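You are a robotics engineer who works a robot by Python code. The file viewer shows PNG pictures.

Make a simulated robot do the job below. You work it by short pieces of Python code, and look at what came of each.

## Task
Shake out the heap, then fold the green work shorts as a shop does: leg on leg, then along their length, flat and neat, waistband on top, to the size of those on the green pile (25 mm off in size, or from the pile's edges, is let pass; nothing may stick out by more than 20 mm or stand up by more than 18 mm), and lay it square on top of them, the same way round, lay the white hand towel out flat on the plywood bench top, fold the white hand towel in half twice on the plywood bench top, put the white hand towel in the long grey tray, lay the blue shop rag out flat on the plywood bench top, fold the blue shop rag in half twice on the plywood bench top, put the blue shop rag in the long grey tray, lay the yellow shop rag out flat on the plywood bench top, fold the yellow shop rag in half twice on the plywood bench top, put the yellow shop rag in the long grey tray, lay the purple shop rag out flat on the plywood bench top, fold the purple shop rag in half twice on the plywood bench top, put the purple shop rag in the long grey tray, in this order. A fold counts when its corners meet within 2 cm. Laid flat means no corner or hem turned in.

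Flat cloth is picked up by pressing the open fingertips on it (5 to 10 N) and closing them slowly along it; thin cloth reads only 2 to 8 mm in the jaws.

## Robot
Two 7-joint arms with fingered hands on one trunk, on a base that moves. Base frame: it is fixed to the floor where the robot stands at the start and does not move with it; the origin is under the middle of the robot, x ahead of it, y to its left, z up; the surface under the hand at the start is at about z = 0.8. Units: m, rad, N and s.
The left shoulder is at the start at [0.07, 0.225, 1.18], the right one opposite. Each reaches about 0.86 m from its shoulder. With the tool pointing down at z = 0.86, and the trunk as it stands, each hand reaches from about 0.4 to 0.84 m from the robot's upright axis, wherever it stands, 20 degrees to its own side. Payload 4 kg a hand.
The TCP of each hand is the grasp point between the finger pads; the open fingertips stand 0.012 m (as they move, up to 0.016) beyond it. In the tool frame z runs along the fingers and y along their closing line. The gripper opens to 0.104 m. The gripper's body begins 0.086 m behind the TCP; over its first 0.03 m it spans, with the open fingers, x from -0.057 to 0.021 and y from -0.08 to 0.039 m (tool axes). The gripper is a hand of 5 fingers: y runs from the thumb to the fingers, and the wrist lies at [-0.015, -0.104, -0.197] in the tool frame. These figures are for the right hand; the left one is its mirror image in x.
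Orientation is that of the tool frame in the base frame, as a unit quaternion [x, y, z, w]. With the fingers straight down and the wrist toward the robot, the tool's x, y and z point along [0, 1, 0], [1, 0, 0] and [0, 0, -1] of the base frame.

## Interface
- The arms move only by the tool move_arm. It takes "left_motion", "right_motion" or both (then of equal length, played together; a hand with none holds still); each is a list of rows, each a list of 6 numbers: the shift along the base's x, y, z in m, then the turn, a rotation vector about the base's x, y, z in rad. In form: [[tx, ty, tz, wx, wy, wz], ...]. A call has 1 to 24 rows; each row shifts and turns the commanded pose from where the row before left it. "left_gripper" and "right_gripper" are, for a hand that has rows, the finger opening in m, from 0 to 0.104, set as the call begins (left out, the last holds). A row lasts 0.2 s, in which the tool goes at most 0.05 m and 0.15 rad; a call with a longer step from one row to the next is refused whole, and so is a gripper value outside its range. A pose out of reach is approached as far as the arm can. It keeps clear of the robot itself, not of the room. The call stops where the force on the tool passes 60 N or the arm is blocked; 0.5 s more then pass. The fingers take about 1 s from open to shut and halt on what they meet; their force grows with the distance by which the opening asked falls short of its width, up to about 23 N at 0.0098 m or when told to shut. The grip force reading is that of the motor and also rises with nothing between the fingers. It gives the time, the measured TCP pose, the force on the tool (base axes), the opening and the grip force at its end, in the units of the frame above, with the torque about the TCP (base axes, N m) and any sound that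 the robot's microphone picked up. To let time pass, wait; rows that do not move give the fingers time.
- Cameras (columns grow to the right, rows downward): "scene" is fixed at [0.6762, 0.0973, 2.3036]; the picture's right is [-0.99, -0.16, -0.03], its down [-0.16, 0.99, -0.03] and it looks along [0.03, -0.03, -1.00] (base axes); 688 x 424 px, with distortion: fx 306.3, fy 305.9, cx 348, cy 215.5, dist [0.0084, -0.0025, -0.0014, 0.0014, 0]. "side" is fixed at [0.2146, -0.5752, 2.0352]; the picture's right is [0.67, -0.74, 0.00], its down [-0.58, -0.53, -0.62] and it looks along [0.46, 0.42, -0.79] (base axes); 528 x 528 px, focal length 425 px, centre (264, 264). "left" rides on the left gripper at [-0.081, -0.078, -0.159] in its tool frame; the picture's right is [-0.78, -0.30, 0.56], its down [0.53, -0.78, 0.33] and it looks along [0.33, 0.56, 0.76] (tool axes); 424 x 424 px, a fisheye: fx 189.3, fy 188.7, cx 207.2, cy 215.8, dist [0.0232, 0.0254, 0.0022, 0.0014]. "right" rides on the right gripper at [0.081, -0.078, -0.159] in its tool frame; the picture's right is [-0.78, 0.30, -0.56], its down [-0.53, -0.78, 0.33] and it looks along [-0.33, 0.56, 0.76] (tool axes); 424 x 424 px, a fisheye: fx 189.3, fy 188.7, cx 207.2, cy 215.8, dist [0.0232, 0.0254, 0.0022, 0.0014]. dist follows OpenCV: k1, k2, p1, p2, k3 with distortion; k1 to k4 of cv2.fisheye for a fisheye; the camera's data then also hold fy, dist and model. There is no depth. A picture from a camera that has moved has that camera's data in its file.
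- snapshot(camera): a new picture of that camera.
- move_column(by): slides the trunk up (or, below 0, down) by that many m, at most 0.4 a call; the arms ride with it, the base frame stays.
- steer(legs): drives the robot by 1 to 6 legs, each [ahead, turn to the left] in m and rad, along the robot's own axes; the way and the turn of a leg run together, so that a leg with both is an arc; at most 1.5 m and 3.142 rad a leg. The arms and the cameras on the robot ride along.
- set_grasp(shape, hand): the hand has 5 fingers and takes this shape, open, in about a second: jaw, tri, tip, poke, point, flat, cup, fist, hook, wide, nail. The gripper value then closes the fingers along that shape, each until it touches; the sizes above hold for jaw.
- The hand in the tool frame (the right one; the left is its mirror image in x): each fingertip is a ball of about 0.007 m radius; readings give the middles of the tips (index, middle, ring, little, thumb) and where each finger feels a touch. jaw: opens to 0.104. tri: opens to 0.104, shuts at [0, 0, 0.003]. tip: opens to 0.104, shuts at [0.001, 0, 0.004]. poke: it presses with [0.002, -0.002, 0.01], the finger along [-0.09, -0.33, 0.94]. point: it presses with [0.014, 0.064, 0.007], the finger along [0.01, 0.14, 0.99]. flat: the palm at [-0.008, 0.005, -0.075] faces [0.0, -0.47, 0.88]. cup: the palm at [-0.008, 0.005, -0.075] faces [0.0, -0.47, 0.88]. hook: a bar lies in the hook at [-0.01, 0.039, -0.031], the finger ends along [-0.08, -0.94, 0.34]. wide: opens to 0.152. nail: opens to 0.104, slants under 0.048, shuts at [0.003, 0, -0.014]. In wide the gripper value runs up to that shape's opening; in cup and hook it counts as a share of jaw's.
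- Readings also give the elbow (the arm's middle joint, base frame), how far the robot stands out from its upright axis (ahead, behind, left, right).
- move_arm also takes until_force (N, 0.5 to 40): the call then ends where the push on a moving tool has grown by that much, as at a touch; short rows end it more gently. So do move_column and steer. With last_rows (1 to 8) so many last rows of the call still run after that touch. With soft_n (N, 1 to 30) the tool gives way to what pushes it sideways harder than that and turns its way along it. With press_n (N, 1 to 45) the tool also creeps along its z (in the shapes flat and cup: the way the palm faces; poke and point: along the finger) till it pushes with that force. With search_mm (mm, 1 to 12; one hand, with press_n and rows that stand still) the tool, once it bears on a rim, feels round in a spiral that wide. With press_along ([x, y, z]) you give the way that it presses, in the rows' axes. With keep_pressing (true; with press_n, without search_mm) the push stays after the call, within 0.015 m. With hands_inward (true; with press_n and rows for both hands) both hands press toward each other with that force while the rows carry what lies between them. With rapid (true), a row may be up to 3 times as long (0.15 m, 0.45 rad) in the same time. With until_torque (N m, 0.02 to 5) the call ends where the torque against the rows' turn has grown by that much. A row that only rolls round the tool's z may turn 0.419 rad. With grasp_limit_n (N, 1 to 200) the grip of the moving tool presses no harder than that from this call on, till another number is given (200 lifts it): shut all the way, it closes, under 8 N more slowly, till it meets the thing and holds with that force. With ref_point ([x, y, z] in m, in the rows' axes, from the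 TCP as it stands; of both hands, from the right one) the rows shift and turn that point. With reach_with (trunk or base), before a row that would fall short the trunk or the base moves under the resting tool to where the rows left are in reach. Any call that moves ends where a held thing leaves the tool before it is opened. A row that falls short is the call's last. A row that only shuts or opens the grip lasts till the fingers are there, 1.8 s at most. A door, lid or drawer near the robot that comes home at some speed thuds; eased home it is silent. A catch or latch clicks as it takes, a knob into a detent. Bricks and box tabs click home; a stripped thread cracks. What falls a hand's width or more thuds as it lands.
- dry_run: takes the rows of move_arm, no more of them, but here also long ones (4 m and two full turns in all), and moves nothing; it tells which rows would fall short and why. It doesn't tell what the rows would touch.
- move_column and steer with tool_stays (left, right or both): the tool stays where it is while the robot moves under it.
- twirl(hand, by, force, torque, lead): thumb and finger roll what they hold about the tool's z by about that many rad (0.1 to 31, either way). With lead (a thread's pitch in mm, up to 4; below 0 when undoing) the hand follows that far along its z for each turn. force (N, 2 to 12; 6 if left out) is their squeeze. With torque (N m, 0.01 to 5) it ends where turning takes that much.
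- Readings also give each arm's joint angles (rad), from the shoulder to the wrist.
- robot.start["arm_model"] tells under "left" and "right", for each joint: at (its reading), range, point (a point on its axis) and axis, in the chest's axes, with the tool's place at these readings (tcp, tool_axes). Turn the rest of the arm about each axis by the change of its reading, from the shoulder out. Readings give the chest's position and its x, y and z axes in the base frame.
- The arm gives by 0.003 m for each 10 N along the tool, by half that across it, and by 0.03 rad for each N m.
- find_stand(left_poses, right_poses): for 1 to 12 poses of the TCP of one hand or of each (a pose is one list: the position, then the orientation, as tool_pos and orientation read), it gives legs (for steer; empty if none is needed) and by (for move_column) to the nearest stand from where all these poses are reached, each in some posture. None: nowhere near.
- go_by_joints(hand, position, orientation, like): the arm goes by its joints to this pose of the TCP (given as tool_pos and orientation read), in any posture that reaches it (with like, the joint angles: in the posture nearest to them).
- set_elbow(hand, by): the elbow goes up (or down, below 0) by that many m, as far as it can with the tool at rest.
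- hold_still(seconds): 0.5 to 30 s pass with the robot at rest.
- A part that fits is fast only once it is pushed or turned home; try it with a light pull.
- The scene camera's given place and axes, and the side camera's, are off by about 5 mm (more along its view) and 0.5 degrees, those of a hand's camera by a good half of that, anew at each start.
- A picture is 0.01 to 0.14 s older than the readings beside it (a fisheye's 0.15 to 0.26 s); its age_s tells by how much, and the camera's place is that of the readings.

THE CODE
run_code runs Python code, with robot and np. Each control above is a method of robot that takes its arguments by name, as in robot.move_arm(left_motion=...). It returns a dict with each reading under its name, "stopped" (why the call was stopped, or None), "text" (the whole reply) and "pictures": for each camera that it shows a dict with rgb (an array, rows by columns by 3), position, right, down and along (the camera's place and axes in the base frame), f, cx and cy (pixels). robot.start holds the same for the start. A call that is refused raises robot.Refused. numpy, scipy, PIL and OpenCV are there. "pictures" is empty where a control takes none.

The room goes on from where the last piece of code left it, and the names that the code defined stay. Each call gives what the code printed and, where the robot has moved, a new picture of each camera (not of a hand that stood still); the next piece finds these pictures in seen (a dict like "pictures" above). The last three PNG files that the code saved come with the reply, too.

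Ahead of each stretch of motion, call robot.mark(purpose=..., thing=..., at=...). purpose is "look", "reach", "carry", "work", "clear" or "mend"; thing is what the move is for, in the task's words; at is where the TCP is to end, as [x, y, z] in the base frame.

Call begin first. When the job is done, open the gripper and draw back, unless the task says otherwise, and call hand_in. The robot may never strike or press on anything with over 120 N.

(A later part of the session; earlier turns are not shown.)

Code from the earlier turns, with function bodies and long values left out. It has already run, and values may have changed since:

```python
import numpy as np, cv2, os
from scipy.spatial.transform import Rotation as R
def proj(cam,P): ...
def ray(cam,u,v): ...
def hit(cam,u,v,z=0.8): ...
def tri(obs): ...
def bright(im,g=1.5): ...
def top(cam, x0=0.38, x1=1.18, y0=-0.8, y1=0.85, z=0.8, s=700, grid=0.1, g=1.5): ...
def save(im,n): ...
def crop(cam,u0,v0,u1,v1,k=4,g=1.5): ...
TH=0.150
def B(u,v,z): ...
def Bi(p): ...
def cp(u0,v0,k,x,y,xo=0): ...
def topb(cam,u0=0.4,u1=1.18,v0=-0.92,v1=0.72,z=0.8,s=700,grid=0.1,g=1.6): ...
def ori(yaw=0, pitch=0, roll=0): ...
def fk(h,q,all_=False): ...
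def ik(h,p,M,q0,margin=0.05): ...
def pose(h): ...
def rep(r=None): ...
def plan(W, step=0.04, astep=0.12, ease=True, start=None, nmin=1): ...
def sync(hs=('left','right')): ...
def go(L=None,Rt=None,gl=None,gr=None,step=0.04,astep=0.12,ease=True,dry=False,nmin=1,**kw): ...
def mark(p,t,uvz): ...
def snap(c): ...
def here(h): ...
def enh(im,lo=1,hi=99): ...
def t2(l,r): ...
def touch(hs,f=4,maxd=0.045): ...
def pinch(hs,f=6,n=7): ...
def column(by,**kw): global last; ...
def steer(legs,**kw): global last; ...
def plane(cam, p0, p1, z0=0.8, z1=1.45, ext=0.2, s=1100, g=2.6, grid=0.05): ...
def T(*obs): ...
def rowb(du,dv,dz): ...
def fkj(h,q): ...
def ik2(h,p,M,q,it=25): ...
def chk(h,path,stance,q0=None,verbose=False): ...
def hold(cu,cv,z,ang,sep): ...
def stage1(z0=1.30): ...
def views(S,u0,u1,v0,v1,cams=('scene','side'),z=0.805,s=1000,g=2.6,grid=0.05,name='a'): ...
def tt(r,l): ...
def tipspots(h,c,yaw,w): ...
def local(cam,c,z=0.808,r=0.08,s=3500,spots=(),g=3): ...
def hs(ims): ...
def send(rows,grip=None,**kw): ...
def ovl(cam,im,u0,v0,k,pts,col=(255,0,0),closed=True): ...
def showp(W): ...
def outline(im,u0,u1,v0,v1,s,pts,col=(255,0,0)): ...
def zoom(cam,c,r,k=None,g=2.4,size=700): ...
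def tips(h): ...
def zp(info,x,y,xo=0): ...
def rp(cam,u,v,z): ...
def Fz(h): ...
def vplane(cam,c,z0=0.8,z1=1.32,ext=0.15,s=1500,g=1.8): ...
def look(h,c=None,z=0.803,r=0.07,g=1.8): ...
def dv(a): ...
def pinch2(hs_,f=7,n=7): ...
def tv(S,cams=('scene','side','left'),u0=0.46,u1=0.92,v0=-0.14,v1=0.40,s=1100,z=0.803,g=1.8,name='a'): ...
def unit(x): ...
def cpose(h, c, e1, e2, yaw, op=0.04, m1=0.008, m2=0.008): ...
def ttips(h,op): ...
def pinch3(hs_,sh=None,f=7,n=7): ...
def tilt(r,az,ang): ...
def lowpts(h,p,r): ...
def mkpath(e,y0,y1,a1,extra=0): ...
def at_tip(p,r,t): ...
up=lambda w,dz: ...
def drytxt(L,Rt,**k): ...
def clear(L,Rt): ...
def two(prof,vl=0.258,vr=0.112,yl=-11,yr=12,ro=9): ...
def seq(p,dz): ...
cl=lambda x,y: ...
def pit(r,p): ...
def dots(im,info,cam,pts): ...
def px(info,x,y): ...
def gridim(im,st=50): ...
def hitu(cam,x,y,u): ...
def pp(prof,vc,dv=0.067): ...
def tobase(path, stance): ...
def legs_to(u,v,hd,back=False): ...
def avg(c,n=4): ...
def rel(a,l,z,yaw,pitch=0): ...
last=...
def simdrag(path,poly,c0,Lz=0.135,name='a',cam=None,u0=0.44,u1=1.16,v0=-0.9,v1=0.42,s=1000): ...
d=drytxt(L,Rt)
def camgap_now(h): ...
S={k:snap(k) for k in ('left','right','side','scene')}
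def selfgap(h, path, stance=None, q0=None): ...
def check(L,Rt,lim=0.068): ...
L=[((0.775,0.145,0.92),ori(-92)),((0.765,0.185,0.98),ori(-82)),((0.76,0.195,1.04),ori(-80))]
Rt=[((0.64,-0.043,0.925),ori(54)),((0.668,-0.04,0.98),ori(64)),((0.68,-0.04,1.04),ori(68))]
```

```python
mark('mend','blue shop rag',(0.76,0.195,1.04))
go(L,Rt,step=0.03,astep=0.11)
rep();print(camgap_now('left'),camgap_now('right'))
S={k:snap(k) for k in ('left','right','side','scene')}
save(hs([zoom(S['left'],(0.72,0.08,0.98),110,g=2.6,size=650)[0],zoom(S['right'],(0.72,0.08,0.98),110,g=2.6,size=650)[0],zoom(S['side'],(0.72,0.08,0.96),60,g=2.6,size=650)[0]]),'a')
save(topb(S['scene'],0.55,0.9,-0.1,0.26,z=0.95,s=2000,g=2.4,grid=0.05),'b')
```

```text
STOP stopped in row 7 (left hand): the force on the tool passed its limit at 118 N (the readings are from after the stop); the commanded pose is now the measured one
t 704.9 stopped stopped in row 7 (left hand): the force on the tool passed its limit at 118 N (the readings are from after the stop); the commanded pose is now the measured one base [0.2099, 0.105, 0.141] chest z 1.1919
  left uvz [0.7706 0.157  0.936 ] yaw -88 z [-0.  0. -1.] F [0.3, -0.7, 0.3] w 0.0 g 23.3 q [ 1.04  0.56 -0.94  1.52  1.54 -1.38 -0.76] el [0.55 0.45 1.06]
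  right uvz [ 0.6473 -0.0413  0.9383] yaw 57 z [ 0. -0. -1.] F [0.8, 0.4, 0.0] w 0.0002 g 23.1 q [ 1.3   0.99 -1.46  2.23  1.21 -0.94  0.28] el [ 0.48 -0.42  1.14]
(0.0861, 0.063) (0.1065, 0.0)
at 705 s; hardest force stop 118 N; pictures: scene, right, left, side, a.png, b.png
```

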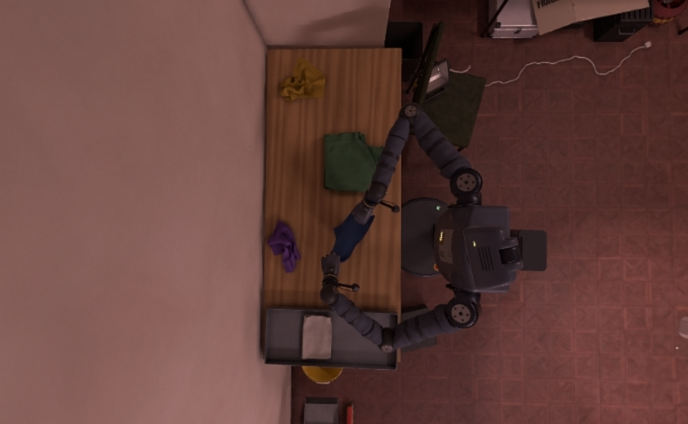

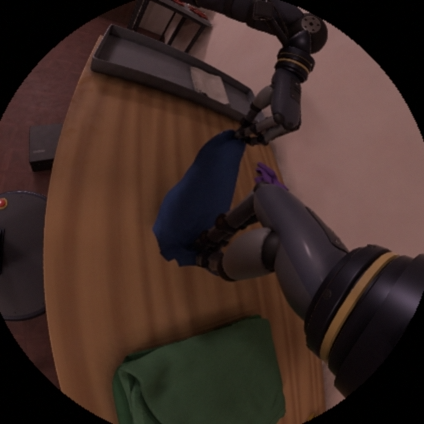

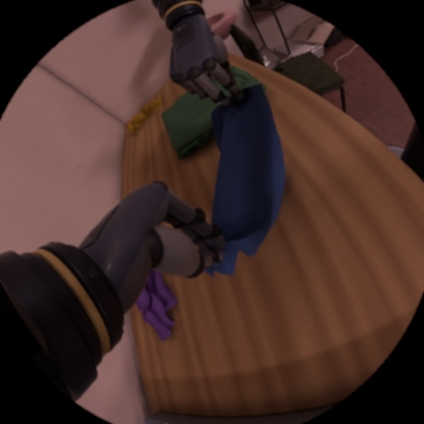

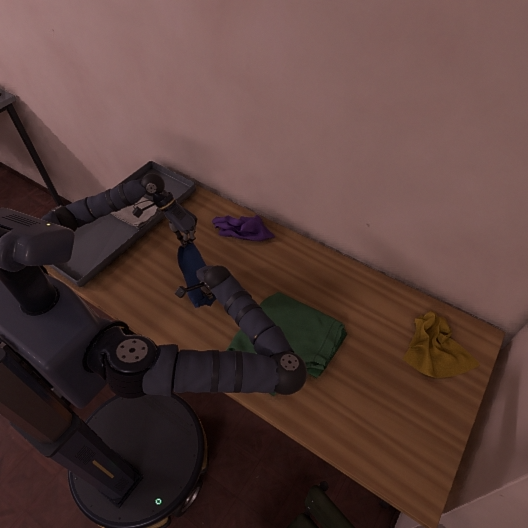

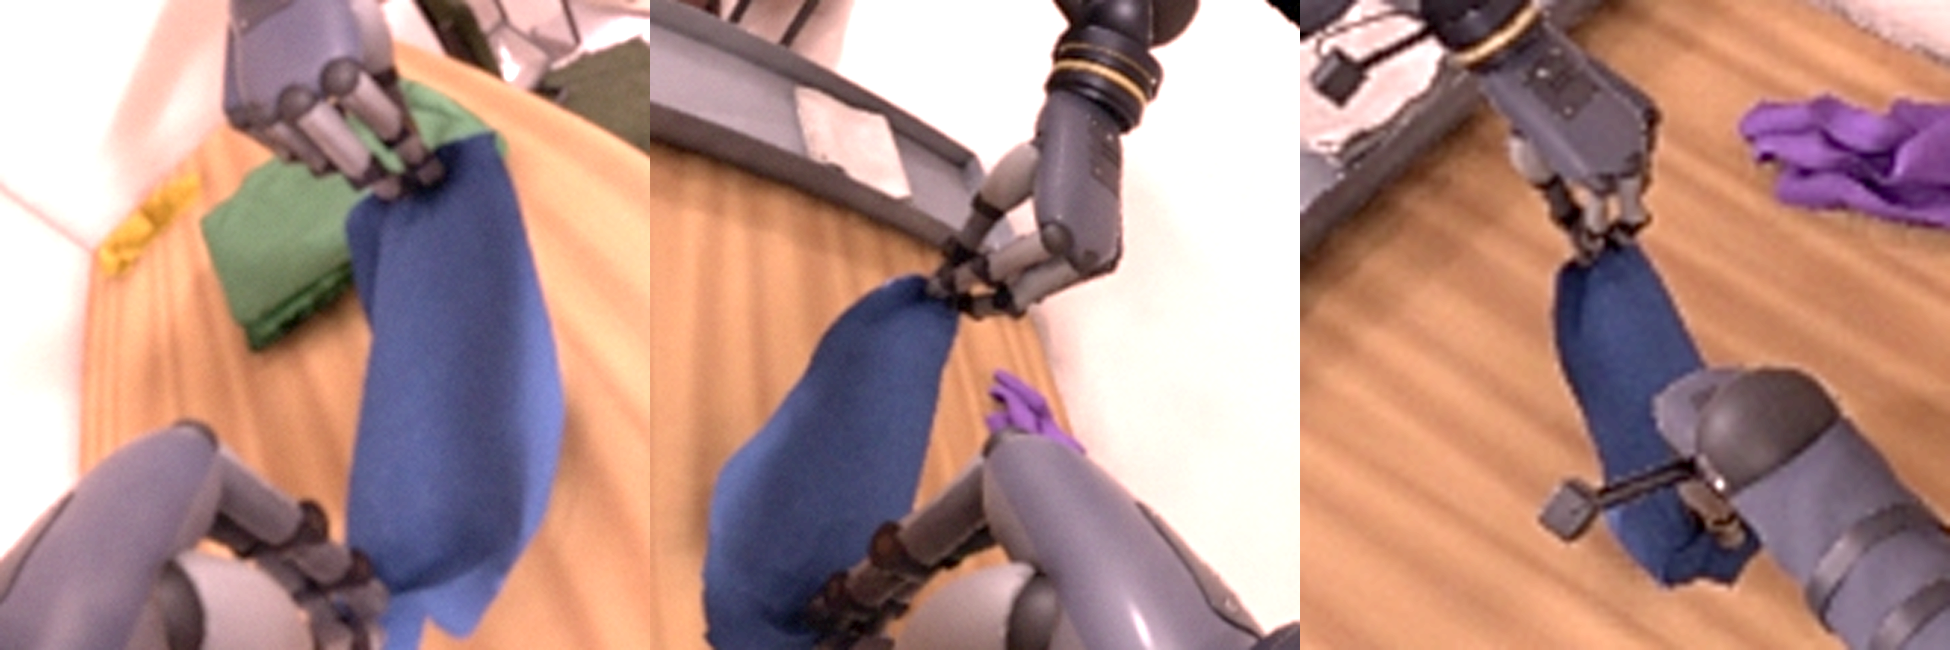

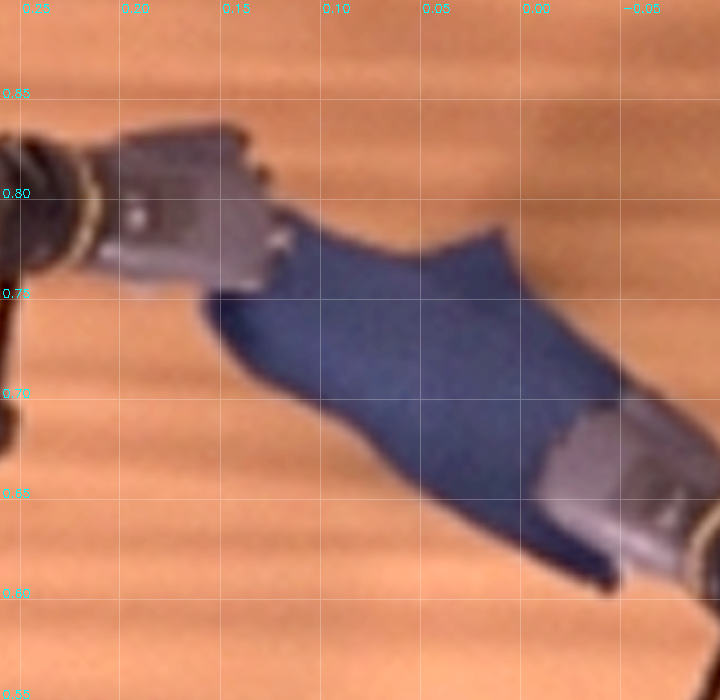

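```python
pl=Bi(pose('left')[0]);pr=Bi(pose('right')[0]);e=unit((pl-pr)*[1,1,0]);print(np.linalg.norm(pl-pr))
sync()
go([(tuple(pl-0.0125*e),None)],[(tuple(pr+0.0125*e),None)],step=0.007)
print(last['left_contact_force'],last['right_contact_force'])
column(0.09)
rep();print(np.linalg.norm(pose('left')[0]-pose('right')[0]))
S={k:snap(k) for k in ('left','right','side','scene')}
save(hs([zoom(S['left'],(0.72,0.06,0.96),110,g=2.6,size=650)[0],zoom(S['right'],(0.72,0.06,0.96),110,g=2.6,size=650)[0],zoom(S['side'],(0.72,0.06,0.94),60,g=2.6,size=650)[0]]),'a')
save(topb(S['scene'],0.55,0.9,-0.1,0.26,z=0.9,s=2000,g=2.4,grid=0.05),'b')
```

```text
0.23352693634782265
[-1.0, -0.2, 0.8] [0.8, -0.6, -0.2]
t 708.5 stopped None base [0.2099, 0.105, 0.141] chest z 1.2779
  left uvz [0.7647 0.147  1.0276] yaw -88 z [ 0.  0. -1.] F [0.5, 0.2, 0.0] w 0.0 g 22.7 q [ 1.05  0.56 -0.95  1.55  1.53 -1.37 -0.72] el [0.55 0.46 1.15]
  right uvz [ 0.6549 -0.0316  1.0276] yaw 57 z [-0.   -0.01 -1.  ] F [-0.3, 0.2, 0.1] w 0.0002 g 22.5 q [ 1.32  0.95 -1.48  2.21  1.21 -0.95  0.3 ] el [ 0.49 -0.41  1.23]
0.20965831726883624
at 709 s; pictures: scene, right, left, side, a.png, b.png
```

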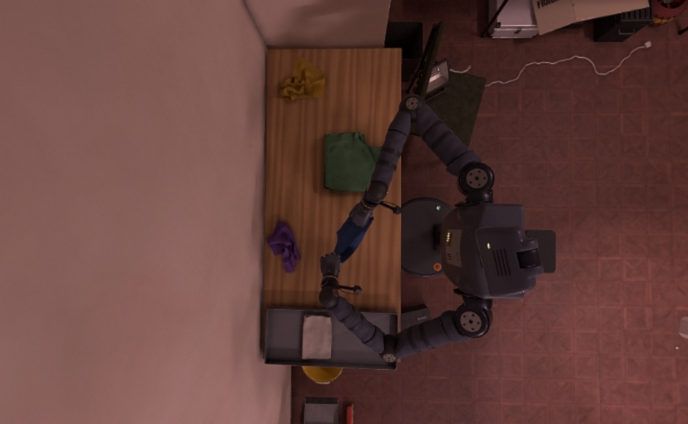

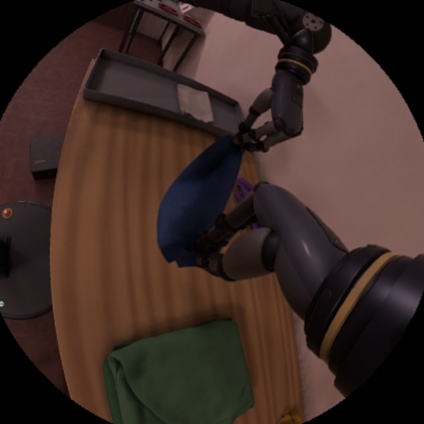

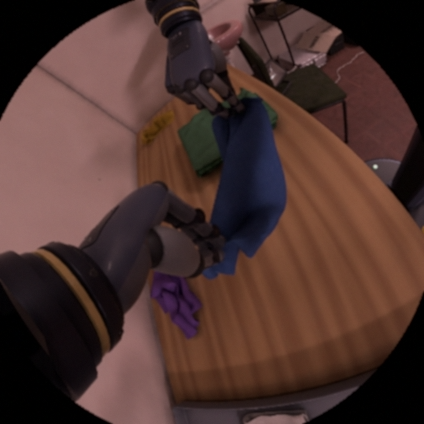

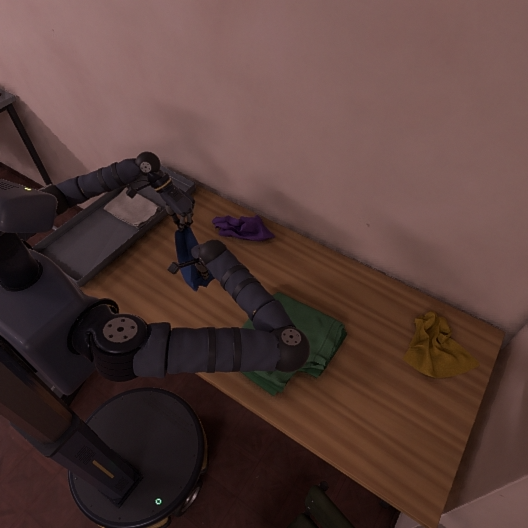

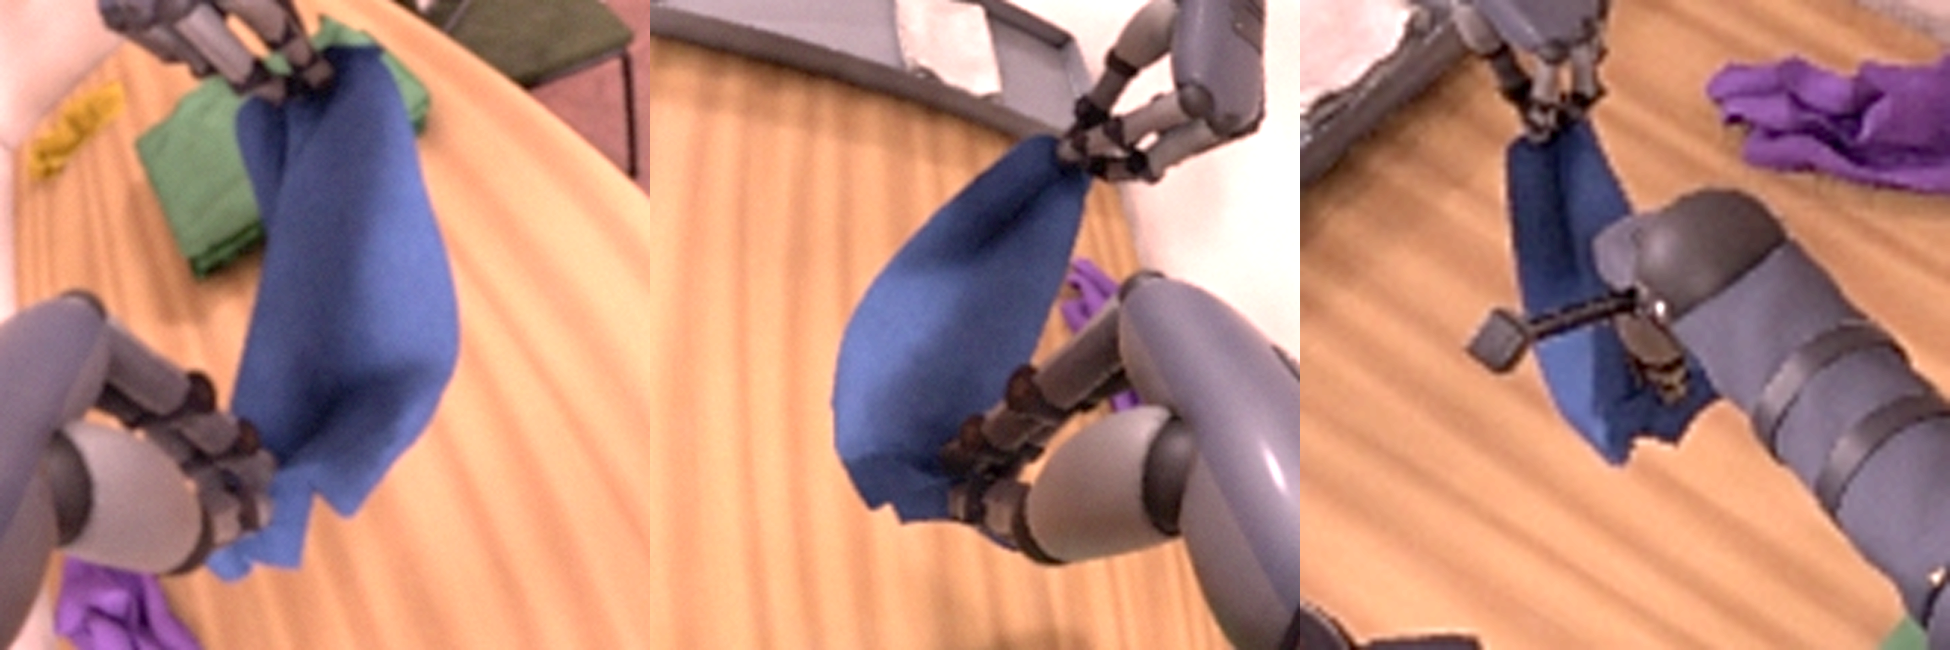

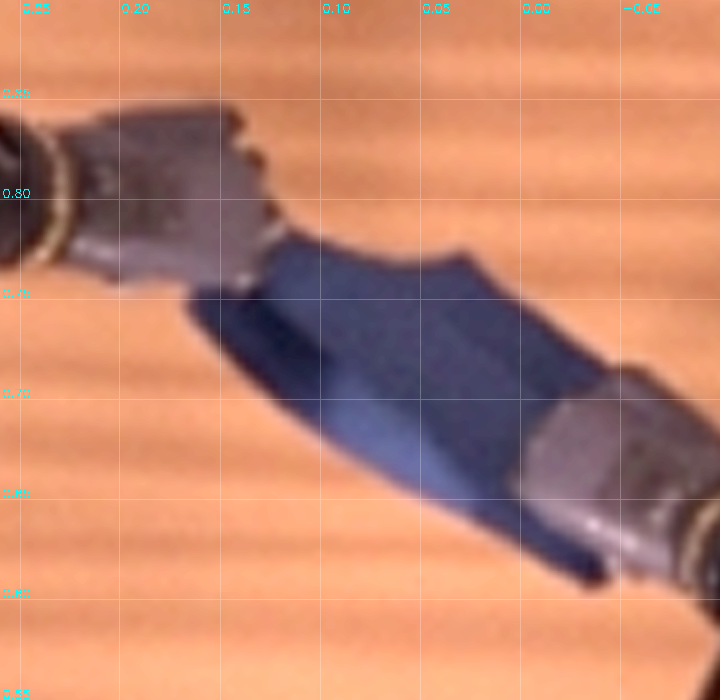

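```python
mark('work','blue shop rag',(0.70,0.175,0.83))
steer([[-0.172,0]])
def pair(c,th,d,z,yl,yr,pl=0,pr=0):
    e=np.array([np.cos(np.radians(th)),np.sin(np.radians(th))]);a=np.array(c)+e*d/2;b=np.array(c)-e*d/2
    return ((a[0],a[1],z),ori(yl,pl)),((b[0],b[1],z),ori(yr,pr))
W=[pair((0.56,0.14),57,0.21,1.025,-90,55),pair((0.585,0.128),56,0.21,0.985,-92,55),pair((0.64,0.092),56,0.21,0.945,-95,55)]
L=[w[0] for w in W];Rt=[w[1] for w in W]
if check(L,Rt): go(L,Rt,step=0.025)
rep()
S={k:snap(k) for k in ('left','right','side','scene')}
save(hs([zoom(S['left'],(0.64,0.09,0.86),120,g=2.6,size=650)[0],zoom(S['right'],(0.64,0.09,0.86),120,g=2.6,size=650)[0],zoom(S['side'],(0.64,0.09,0.86),60,g=2.6,size=650)[0]]),'a')
save(topb(S['scene'],0.45,0.85,-0.1,0.3,z=0.81,s=1800,g=2.4,grid=0.05),'b')
```

```text
base uv [0.054 0.072] heading -0.3 None
every row is in reach | left cam/forearm [0.075, 0.07, 0.063] | right cam/forearm [0.107, 0.107, 0.107] | hands 0.118
t 710.9 stopped None base [0.0423, 0.0795, 0.144] chest z 1.28
  left uvz [0.5924 0.1486 1.0291] yaw -88 z [ 0.  0. -1.] F [-0.8, -0.7, 0.8] w 0.0 g 23.4 q [ 1.05  0.56 -0.95  1.55  1.53 -1.37 -0.72] el [0.38 0.45 1.14]
  right uvz [ 0.4829 -0.0291  1.0272] yaw 57 z [-0.   -0.01 -1.  ] F [-0.3, 0.5, 0.1] w 0.0002 g 22.8 q [ 1.32  0.95 -1.48  2.21  1.21 -0.95  0.3 ] el [ 0.32 -0.41  1.23]
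at 711 s; pictures: scene, right, left, side, a.png, b.png
```

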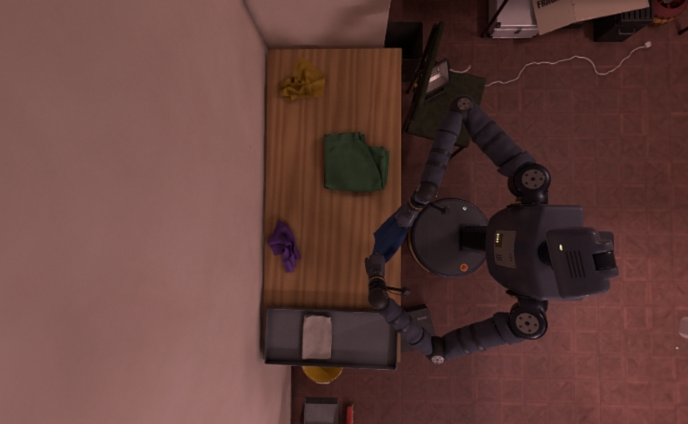

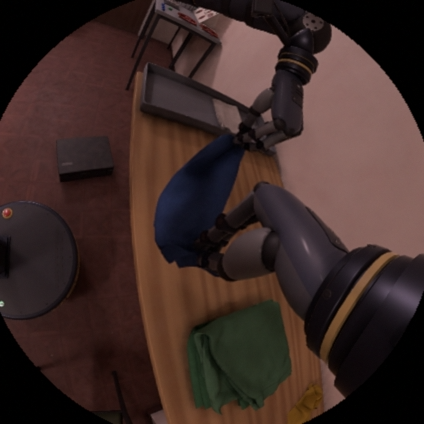

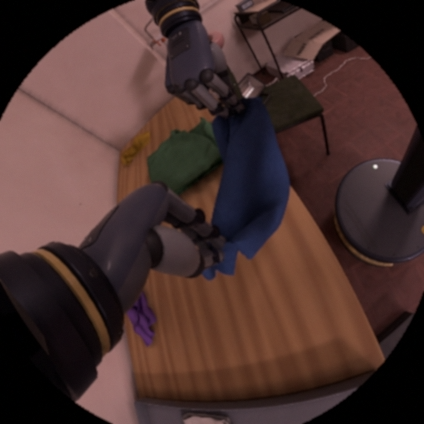

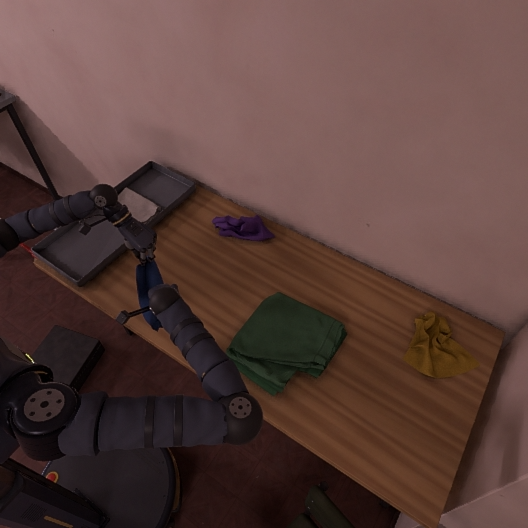

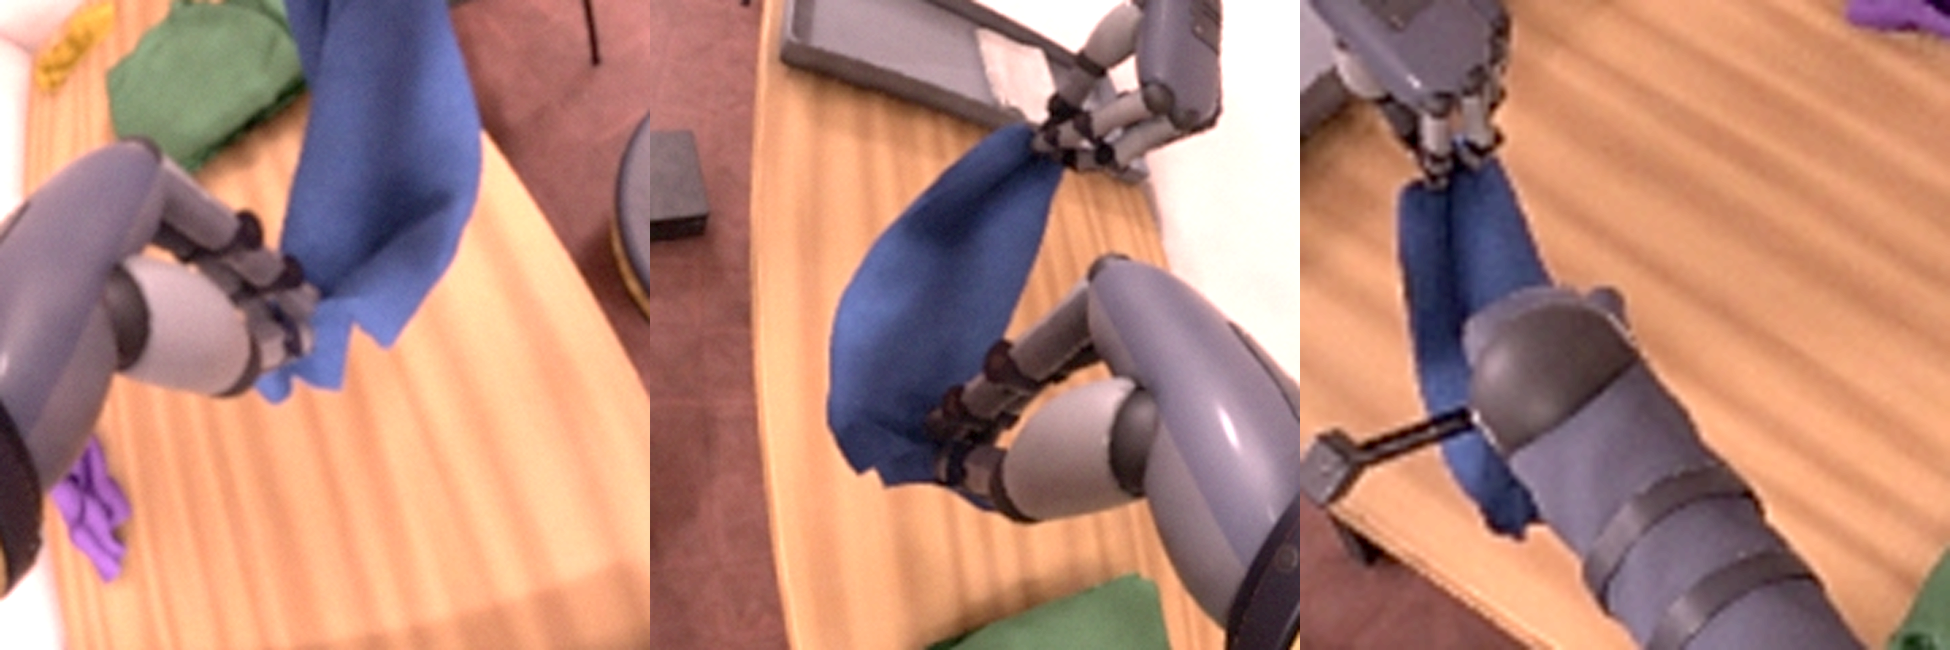

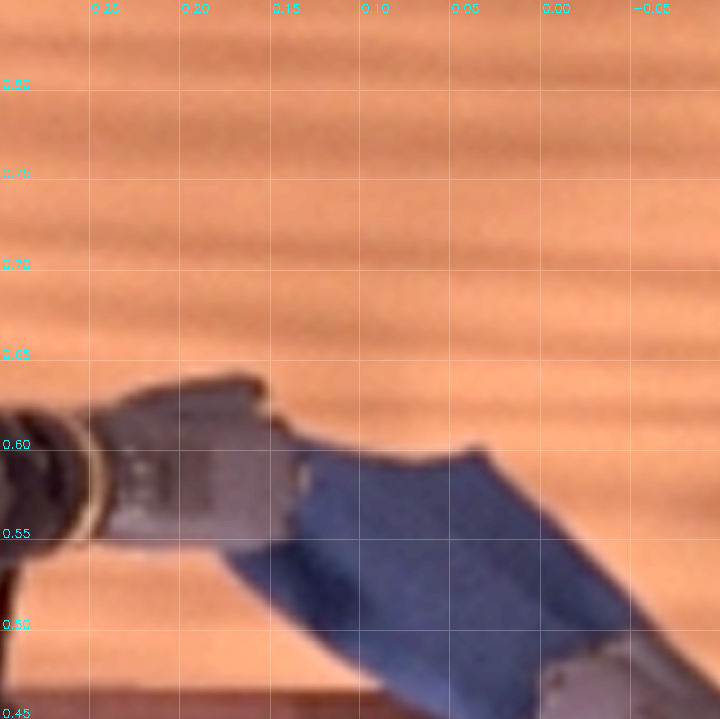

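```python
W=[pair((0.56,0.14),60,0.208,1.025,-85,58),pair((0.583,0.128),61,0.208,0.985,-84,60),pair((0.64,0.095),61,0.208,0.945,-84,60)]
L=[w[0] for w in W];Rt=[w[1] for w in W]
if check(L,Rt): go(L,Rt,step=0.025)
rep()
S={k:snap(k) for k in ('left','right','side','scene')}
save(hs([zoom(S['left'],(0.64,0.09,0.86),120,g=2.6,size=650)[0],zoom(S['right'],(0.64,0.09,0.86),120,g=2.6,size=650)[0],zoom(S['side'],(0.64,0.09,0.86),60,g=2.6,size=650)[0]]),'a')
save(topb(S['scene'],0.45,0.85,-0.1,0.3,z=0.81,s=1800,g=2.4,grid=0.05),'b')
```

```text
every row is in reach | left cam/forearm [0.082, 0.082, 0.078] | right cam/forearm [0.107, 0.107, 0.107] | hands 0.118
t 716.3 stopped None base [0.0423, 0.0795, 0.144] chest z 1.2806
  left uvz [0.6894 0.1854 0.9435] yaw -84 z [-0. -0. -1.] F [0.5, -0.6, 0.0] w 0.0 g 23.1 q [ 1.06  0.38 -0.93  0.96  1.52 -1.31 -1.12] el [0.4  0.4  1.14]
  right uvz [0.5891 0.0034 0.9469] yaw 60 z [ 0. -0. -1.] F [0.3, -1.0, 0.0] w 0.0002 g 22.8 q [ 1.23  0.68 -1.52  1.7   1.3  -0.8  -0.03] el [ 0.37 -0.35  1.19]
at 716 s; pictures: scene, right, left, side, a.png, b.png
```

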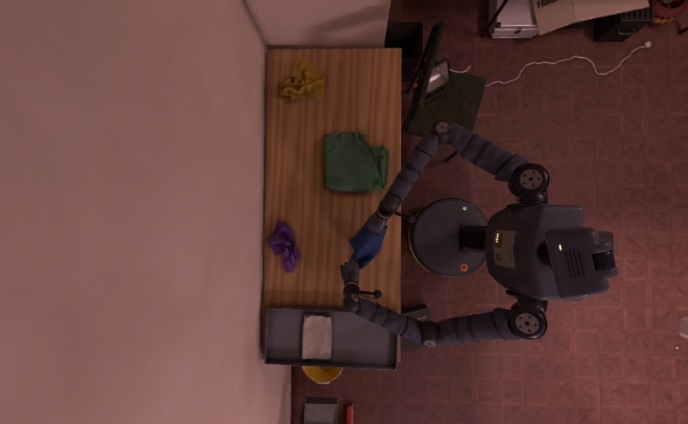

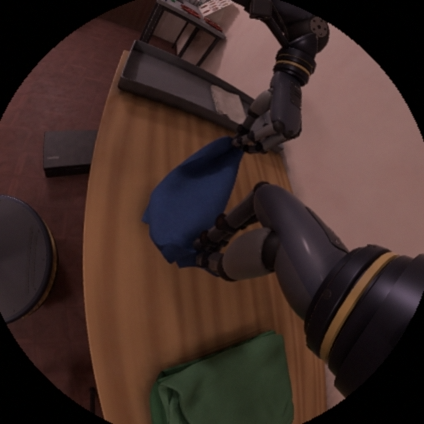

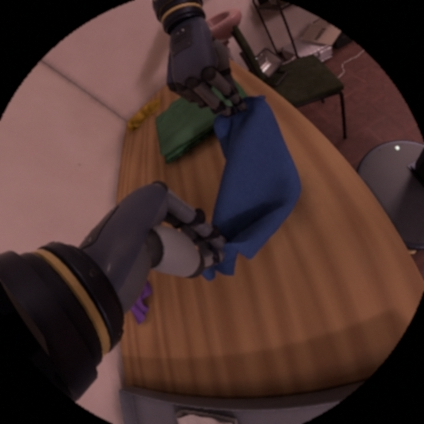

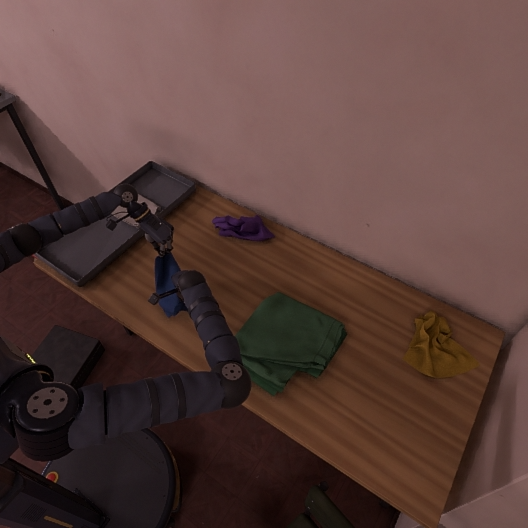

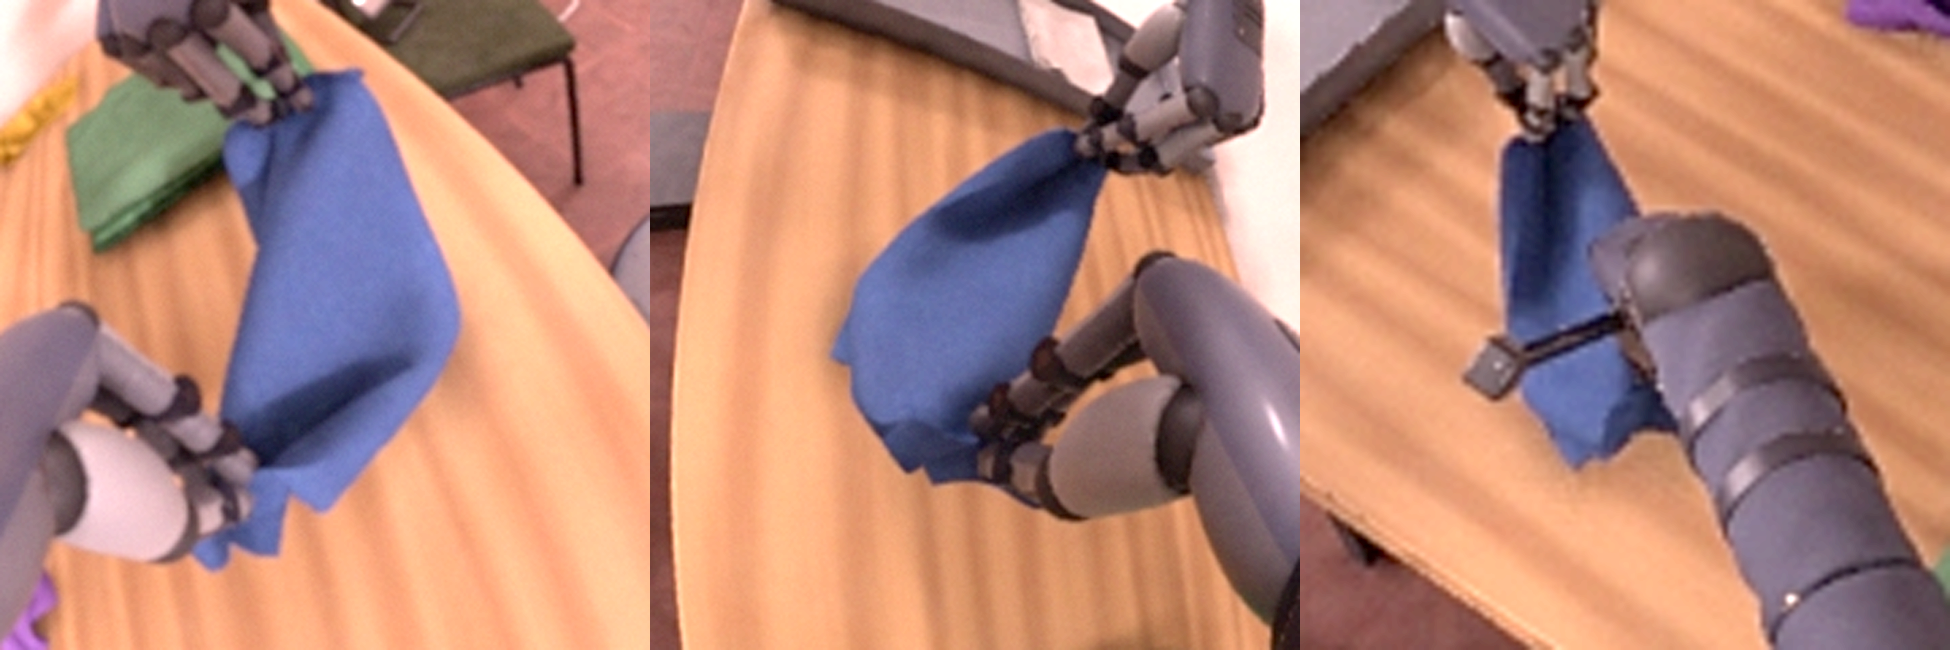

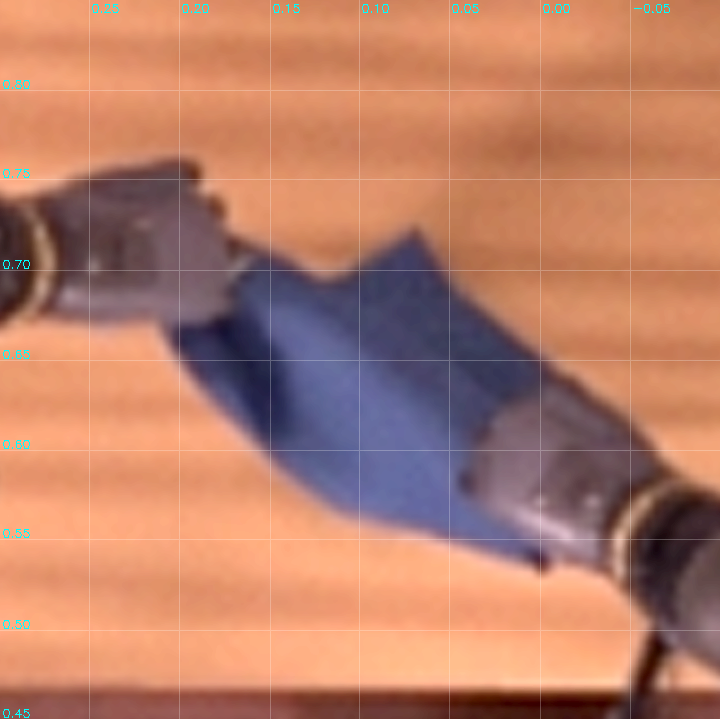

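```python
im,i1=zoom(S['right'],(0.64,0.09,0.86),120,g=2.6,size=650)
for z in (0.803,0.82,0.84): print(Bi(hit(S['right'],*px(i1,183,355),z)).round(3))
save(hs([zoom(S['right'],(0.58,0.1,0.82),45,g=2.8,size=650)[0],zoom(S['left'],(0.58,0.1,0.82),45,g=2.8,size=650)[0],zoom(S['side'],(0.58,0.1,0.82),30,g=2.8,size=650)[0]]),'a')
```

```text
[0.567 0.085 0.803]
[0.562 0.079 0.82 ]
[0.556 0.072 0.84 ]
at 716 s; pictures: a.png
```

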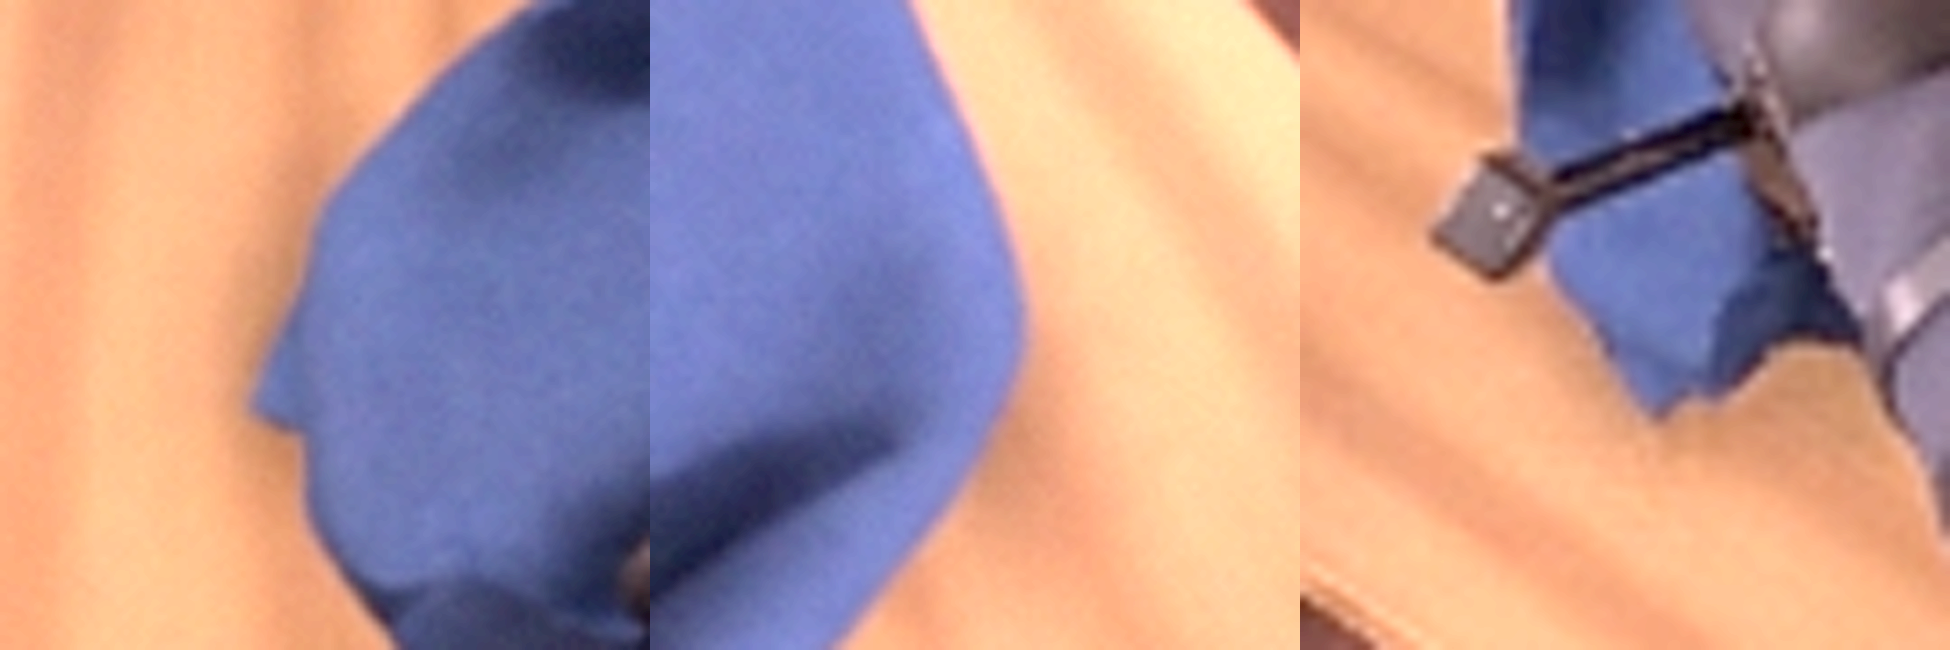

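```python
mark('work','blue shop rag',(0.43,0.2,0.93))
W=[pair((0.55,0.10),72,0.208,0.985,-80,70),pair((0.45,0.10),85,0.208,0.985,-72,82),pair((0.425,0.10),87,0.208,0.95,-70,84)]
L=[w[0] for w in W];Rt=[w[1] for w in W]
if check(L,Rt): go(L,Rt,step=0.028,astep=0.08)
rep()
S={k:snap(k) for k in ('left','right','side','scene')}
save(hs([zoom(S['left'],(0.45,0.09,0.86),120,g=2.6,size=650)[0],zoom(S['right'],(0.45,0.09,0.86),120,g=2.6,size=650)[0],zoom(S['side'],(0.45,0.09,0.86),60,g=2.6,size=650)[0]]),'a')
save(topb(S['scene'],0.3,0.7,-0.1,0.3,z=0.81,s=1800,g=2.4,grid=0.05),'b')
```

```text
every row is in reach | left cam/forearm [0.083, 0.099, 0.107] | right cam/forearm [0.107, 0.107, 0.107] | hands 0.115
t 719.4 stopped None base [0.0423, 0.0795, 0.144] chest z 1.2807
  left uvz [0.4296 0.2023 0.9494] yaw -70 z [ 0.  0. -1.] F [-0.2, 0.4, -0.1] w 0.0 g 22.9 q [ 0.57  1.   -0.92  2.24  1.16 -1.03 -0.2 ] el [0.24 0.57 1.13]
  right uvz [ 0.418  -0.0034  0.9512] yaw 84 z [ 0.  0. -1.] F [-0.3, -0.4, 0.0] w 0.0002 g 22.8 q [ 1.18  0.9  -1.6   2.18  1.32 -0.8  -0.23] el [ 0.32 -0.4   1.2 ]
at 720 s; pictures: scene, right, left, side, a.png, b.png
```

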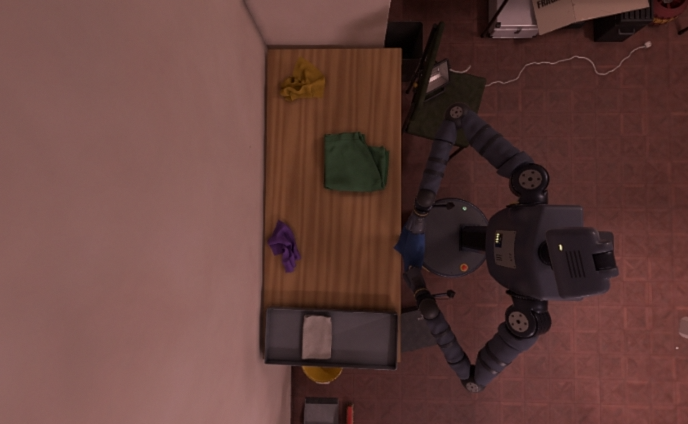

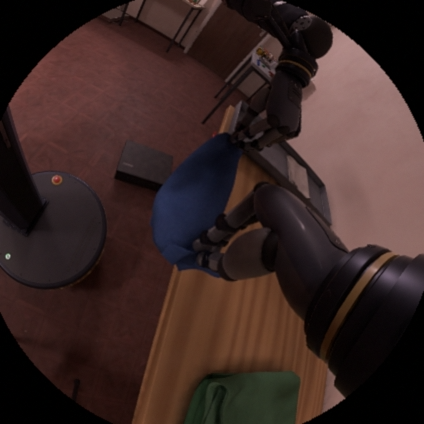

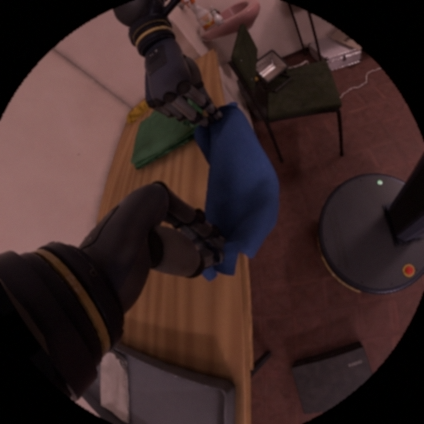

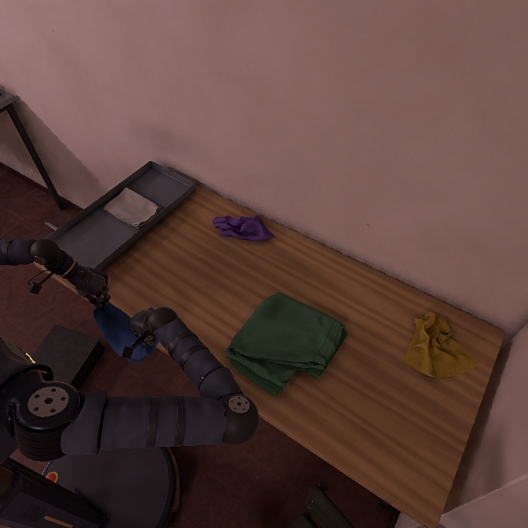

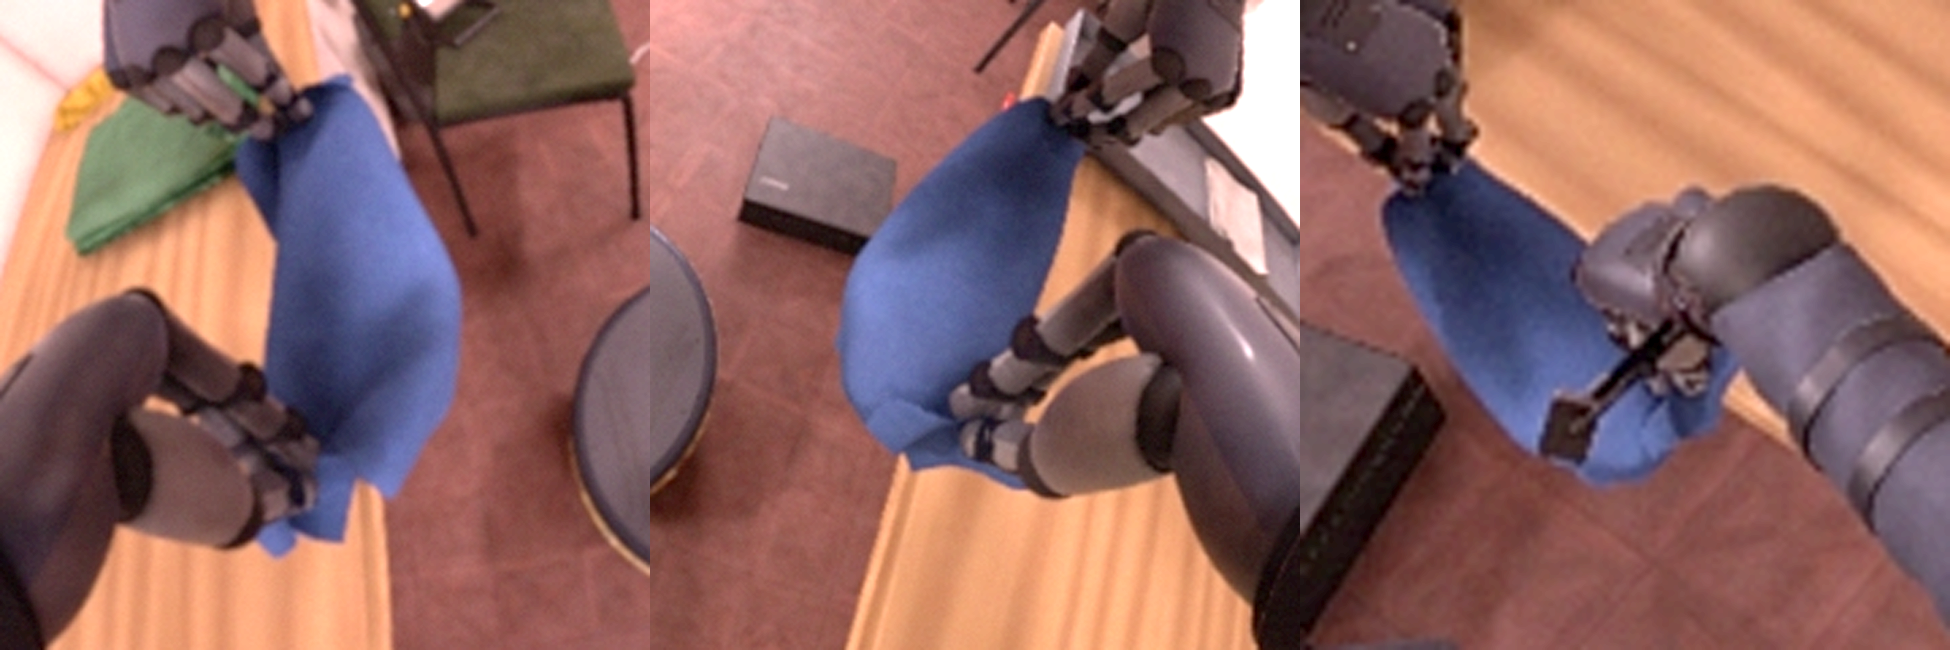

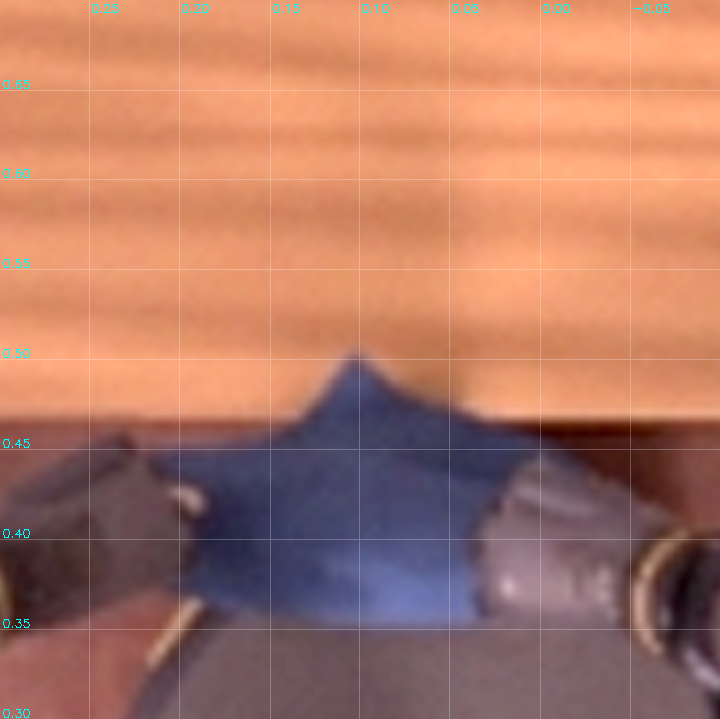

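```python
W=[pair((0.428,0.10),87,0.21,0.89,-70,84),pair((0.445,0.10),87,0.212,0.835,-72,84)]
L=[w[0] for w in W];Rt=[w[1] for w in W]
if check(L,Rt): go(L,Rt,step=0.022,astep=0.08)
rep()
S={k:snap(k) for k in ('left','right','side','scene')}
save(hs([zoom(S['left'],(0.47,0.09,0.8),120,g=2.6,size=650)[0],zoom(S['right'],(0.47,0.09,0.8),120,g=2.6,size=650)[0],zoom(S['side'],(0.47,0.09,0.8),60,g=2.6,size=650)[0]]),'a')
save(topb(S['scene'],0.3,0.7,-0.1,0.3,z=0.81,s=1800,g=2.4,grid=0.05),'b')
```

```text
every row is in reach | left cam/forearm [0.107, 0.107] | right cam/forearm [0.107, 0.107] | hands 0.115
t 721.8 stopped None base [0.0423, 0.0795, 0.144] chest z 1.2792
  left uvz [0.4511 0.2033 0.8346] yaw -72 z [-0. -0. -1.] F [-1.0, 0.4, 0.0] w 0.0 g 23.2 q [ 0.48  0.89 -1.05  1.94  1.12 -0.83 -0.45] el [0.23 0.54 1.09]
  right uvz [ 0.4395 -0.0064  0.8365] yaw 84 z [ 0.  0. -1.] F [-0.7, 0.0, 0.4] w 0.0002 g 23.1 q [ 1.02  0.79 -1.7   1.89  1.28 -0.61 -0.43] el [ 0.32 -0.38  1.15]
at 722 s; pictures: scene, right, left, side, a.png, b.png
```

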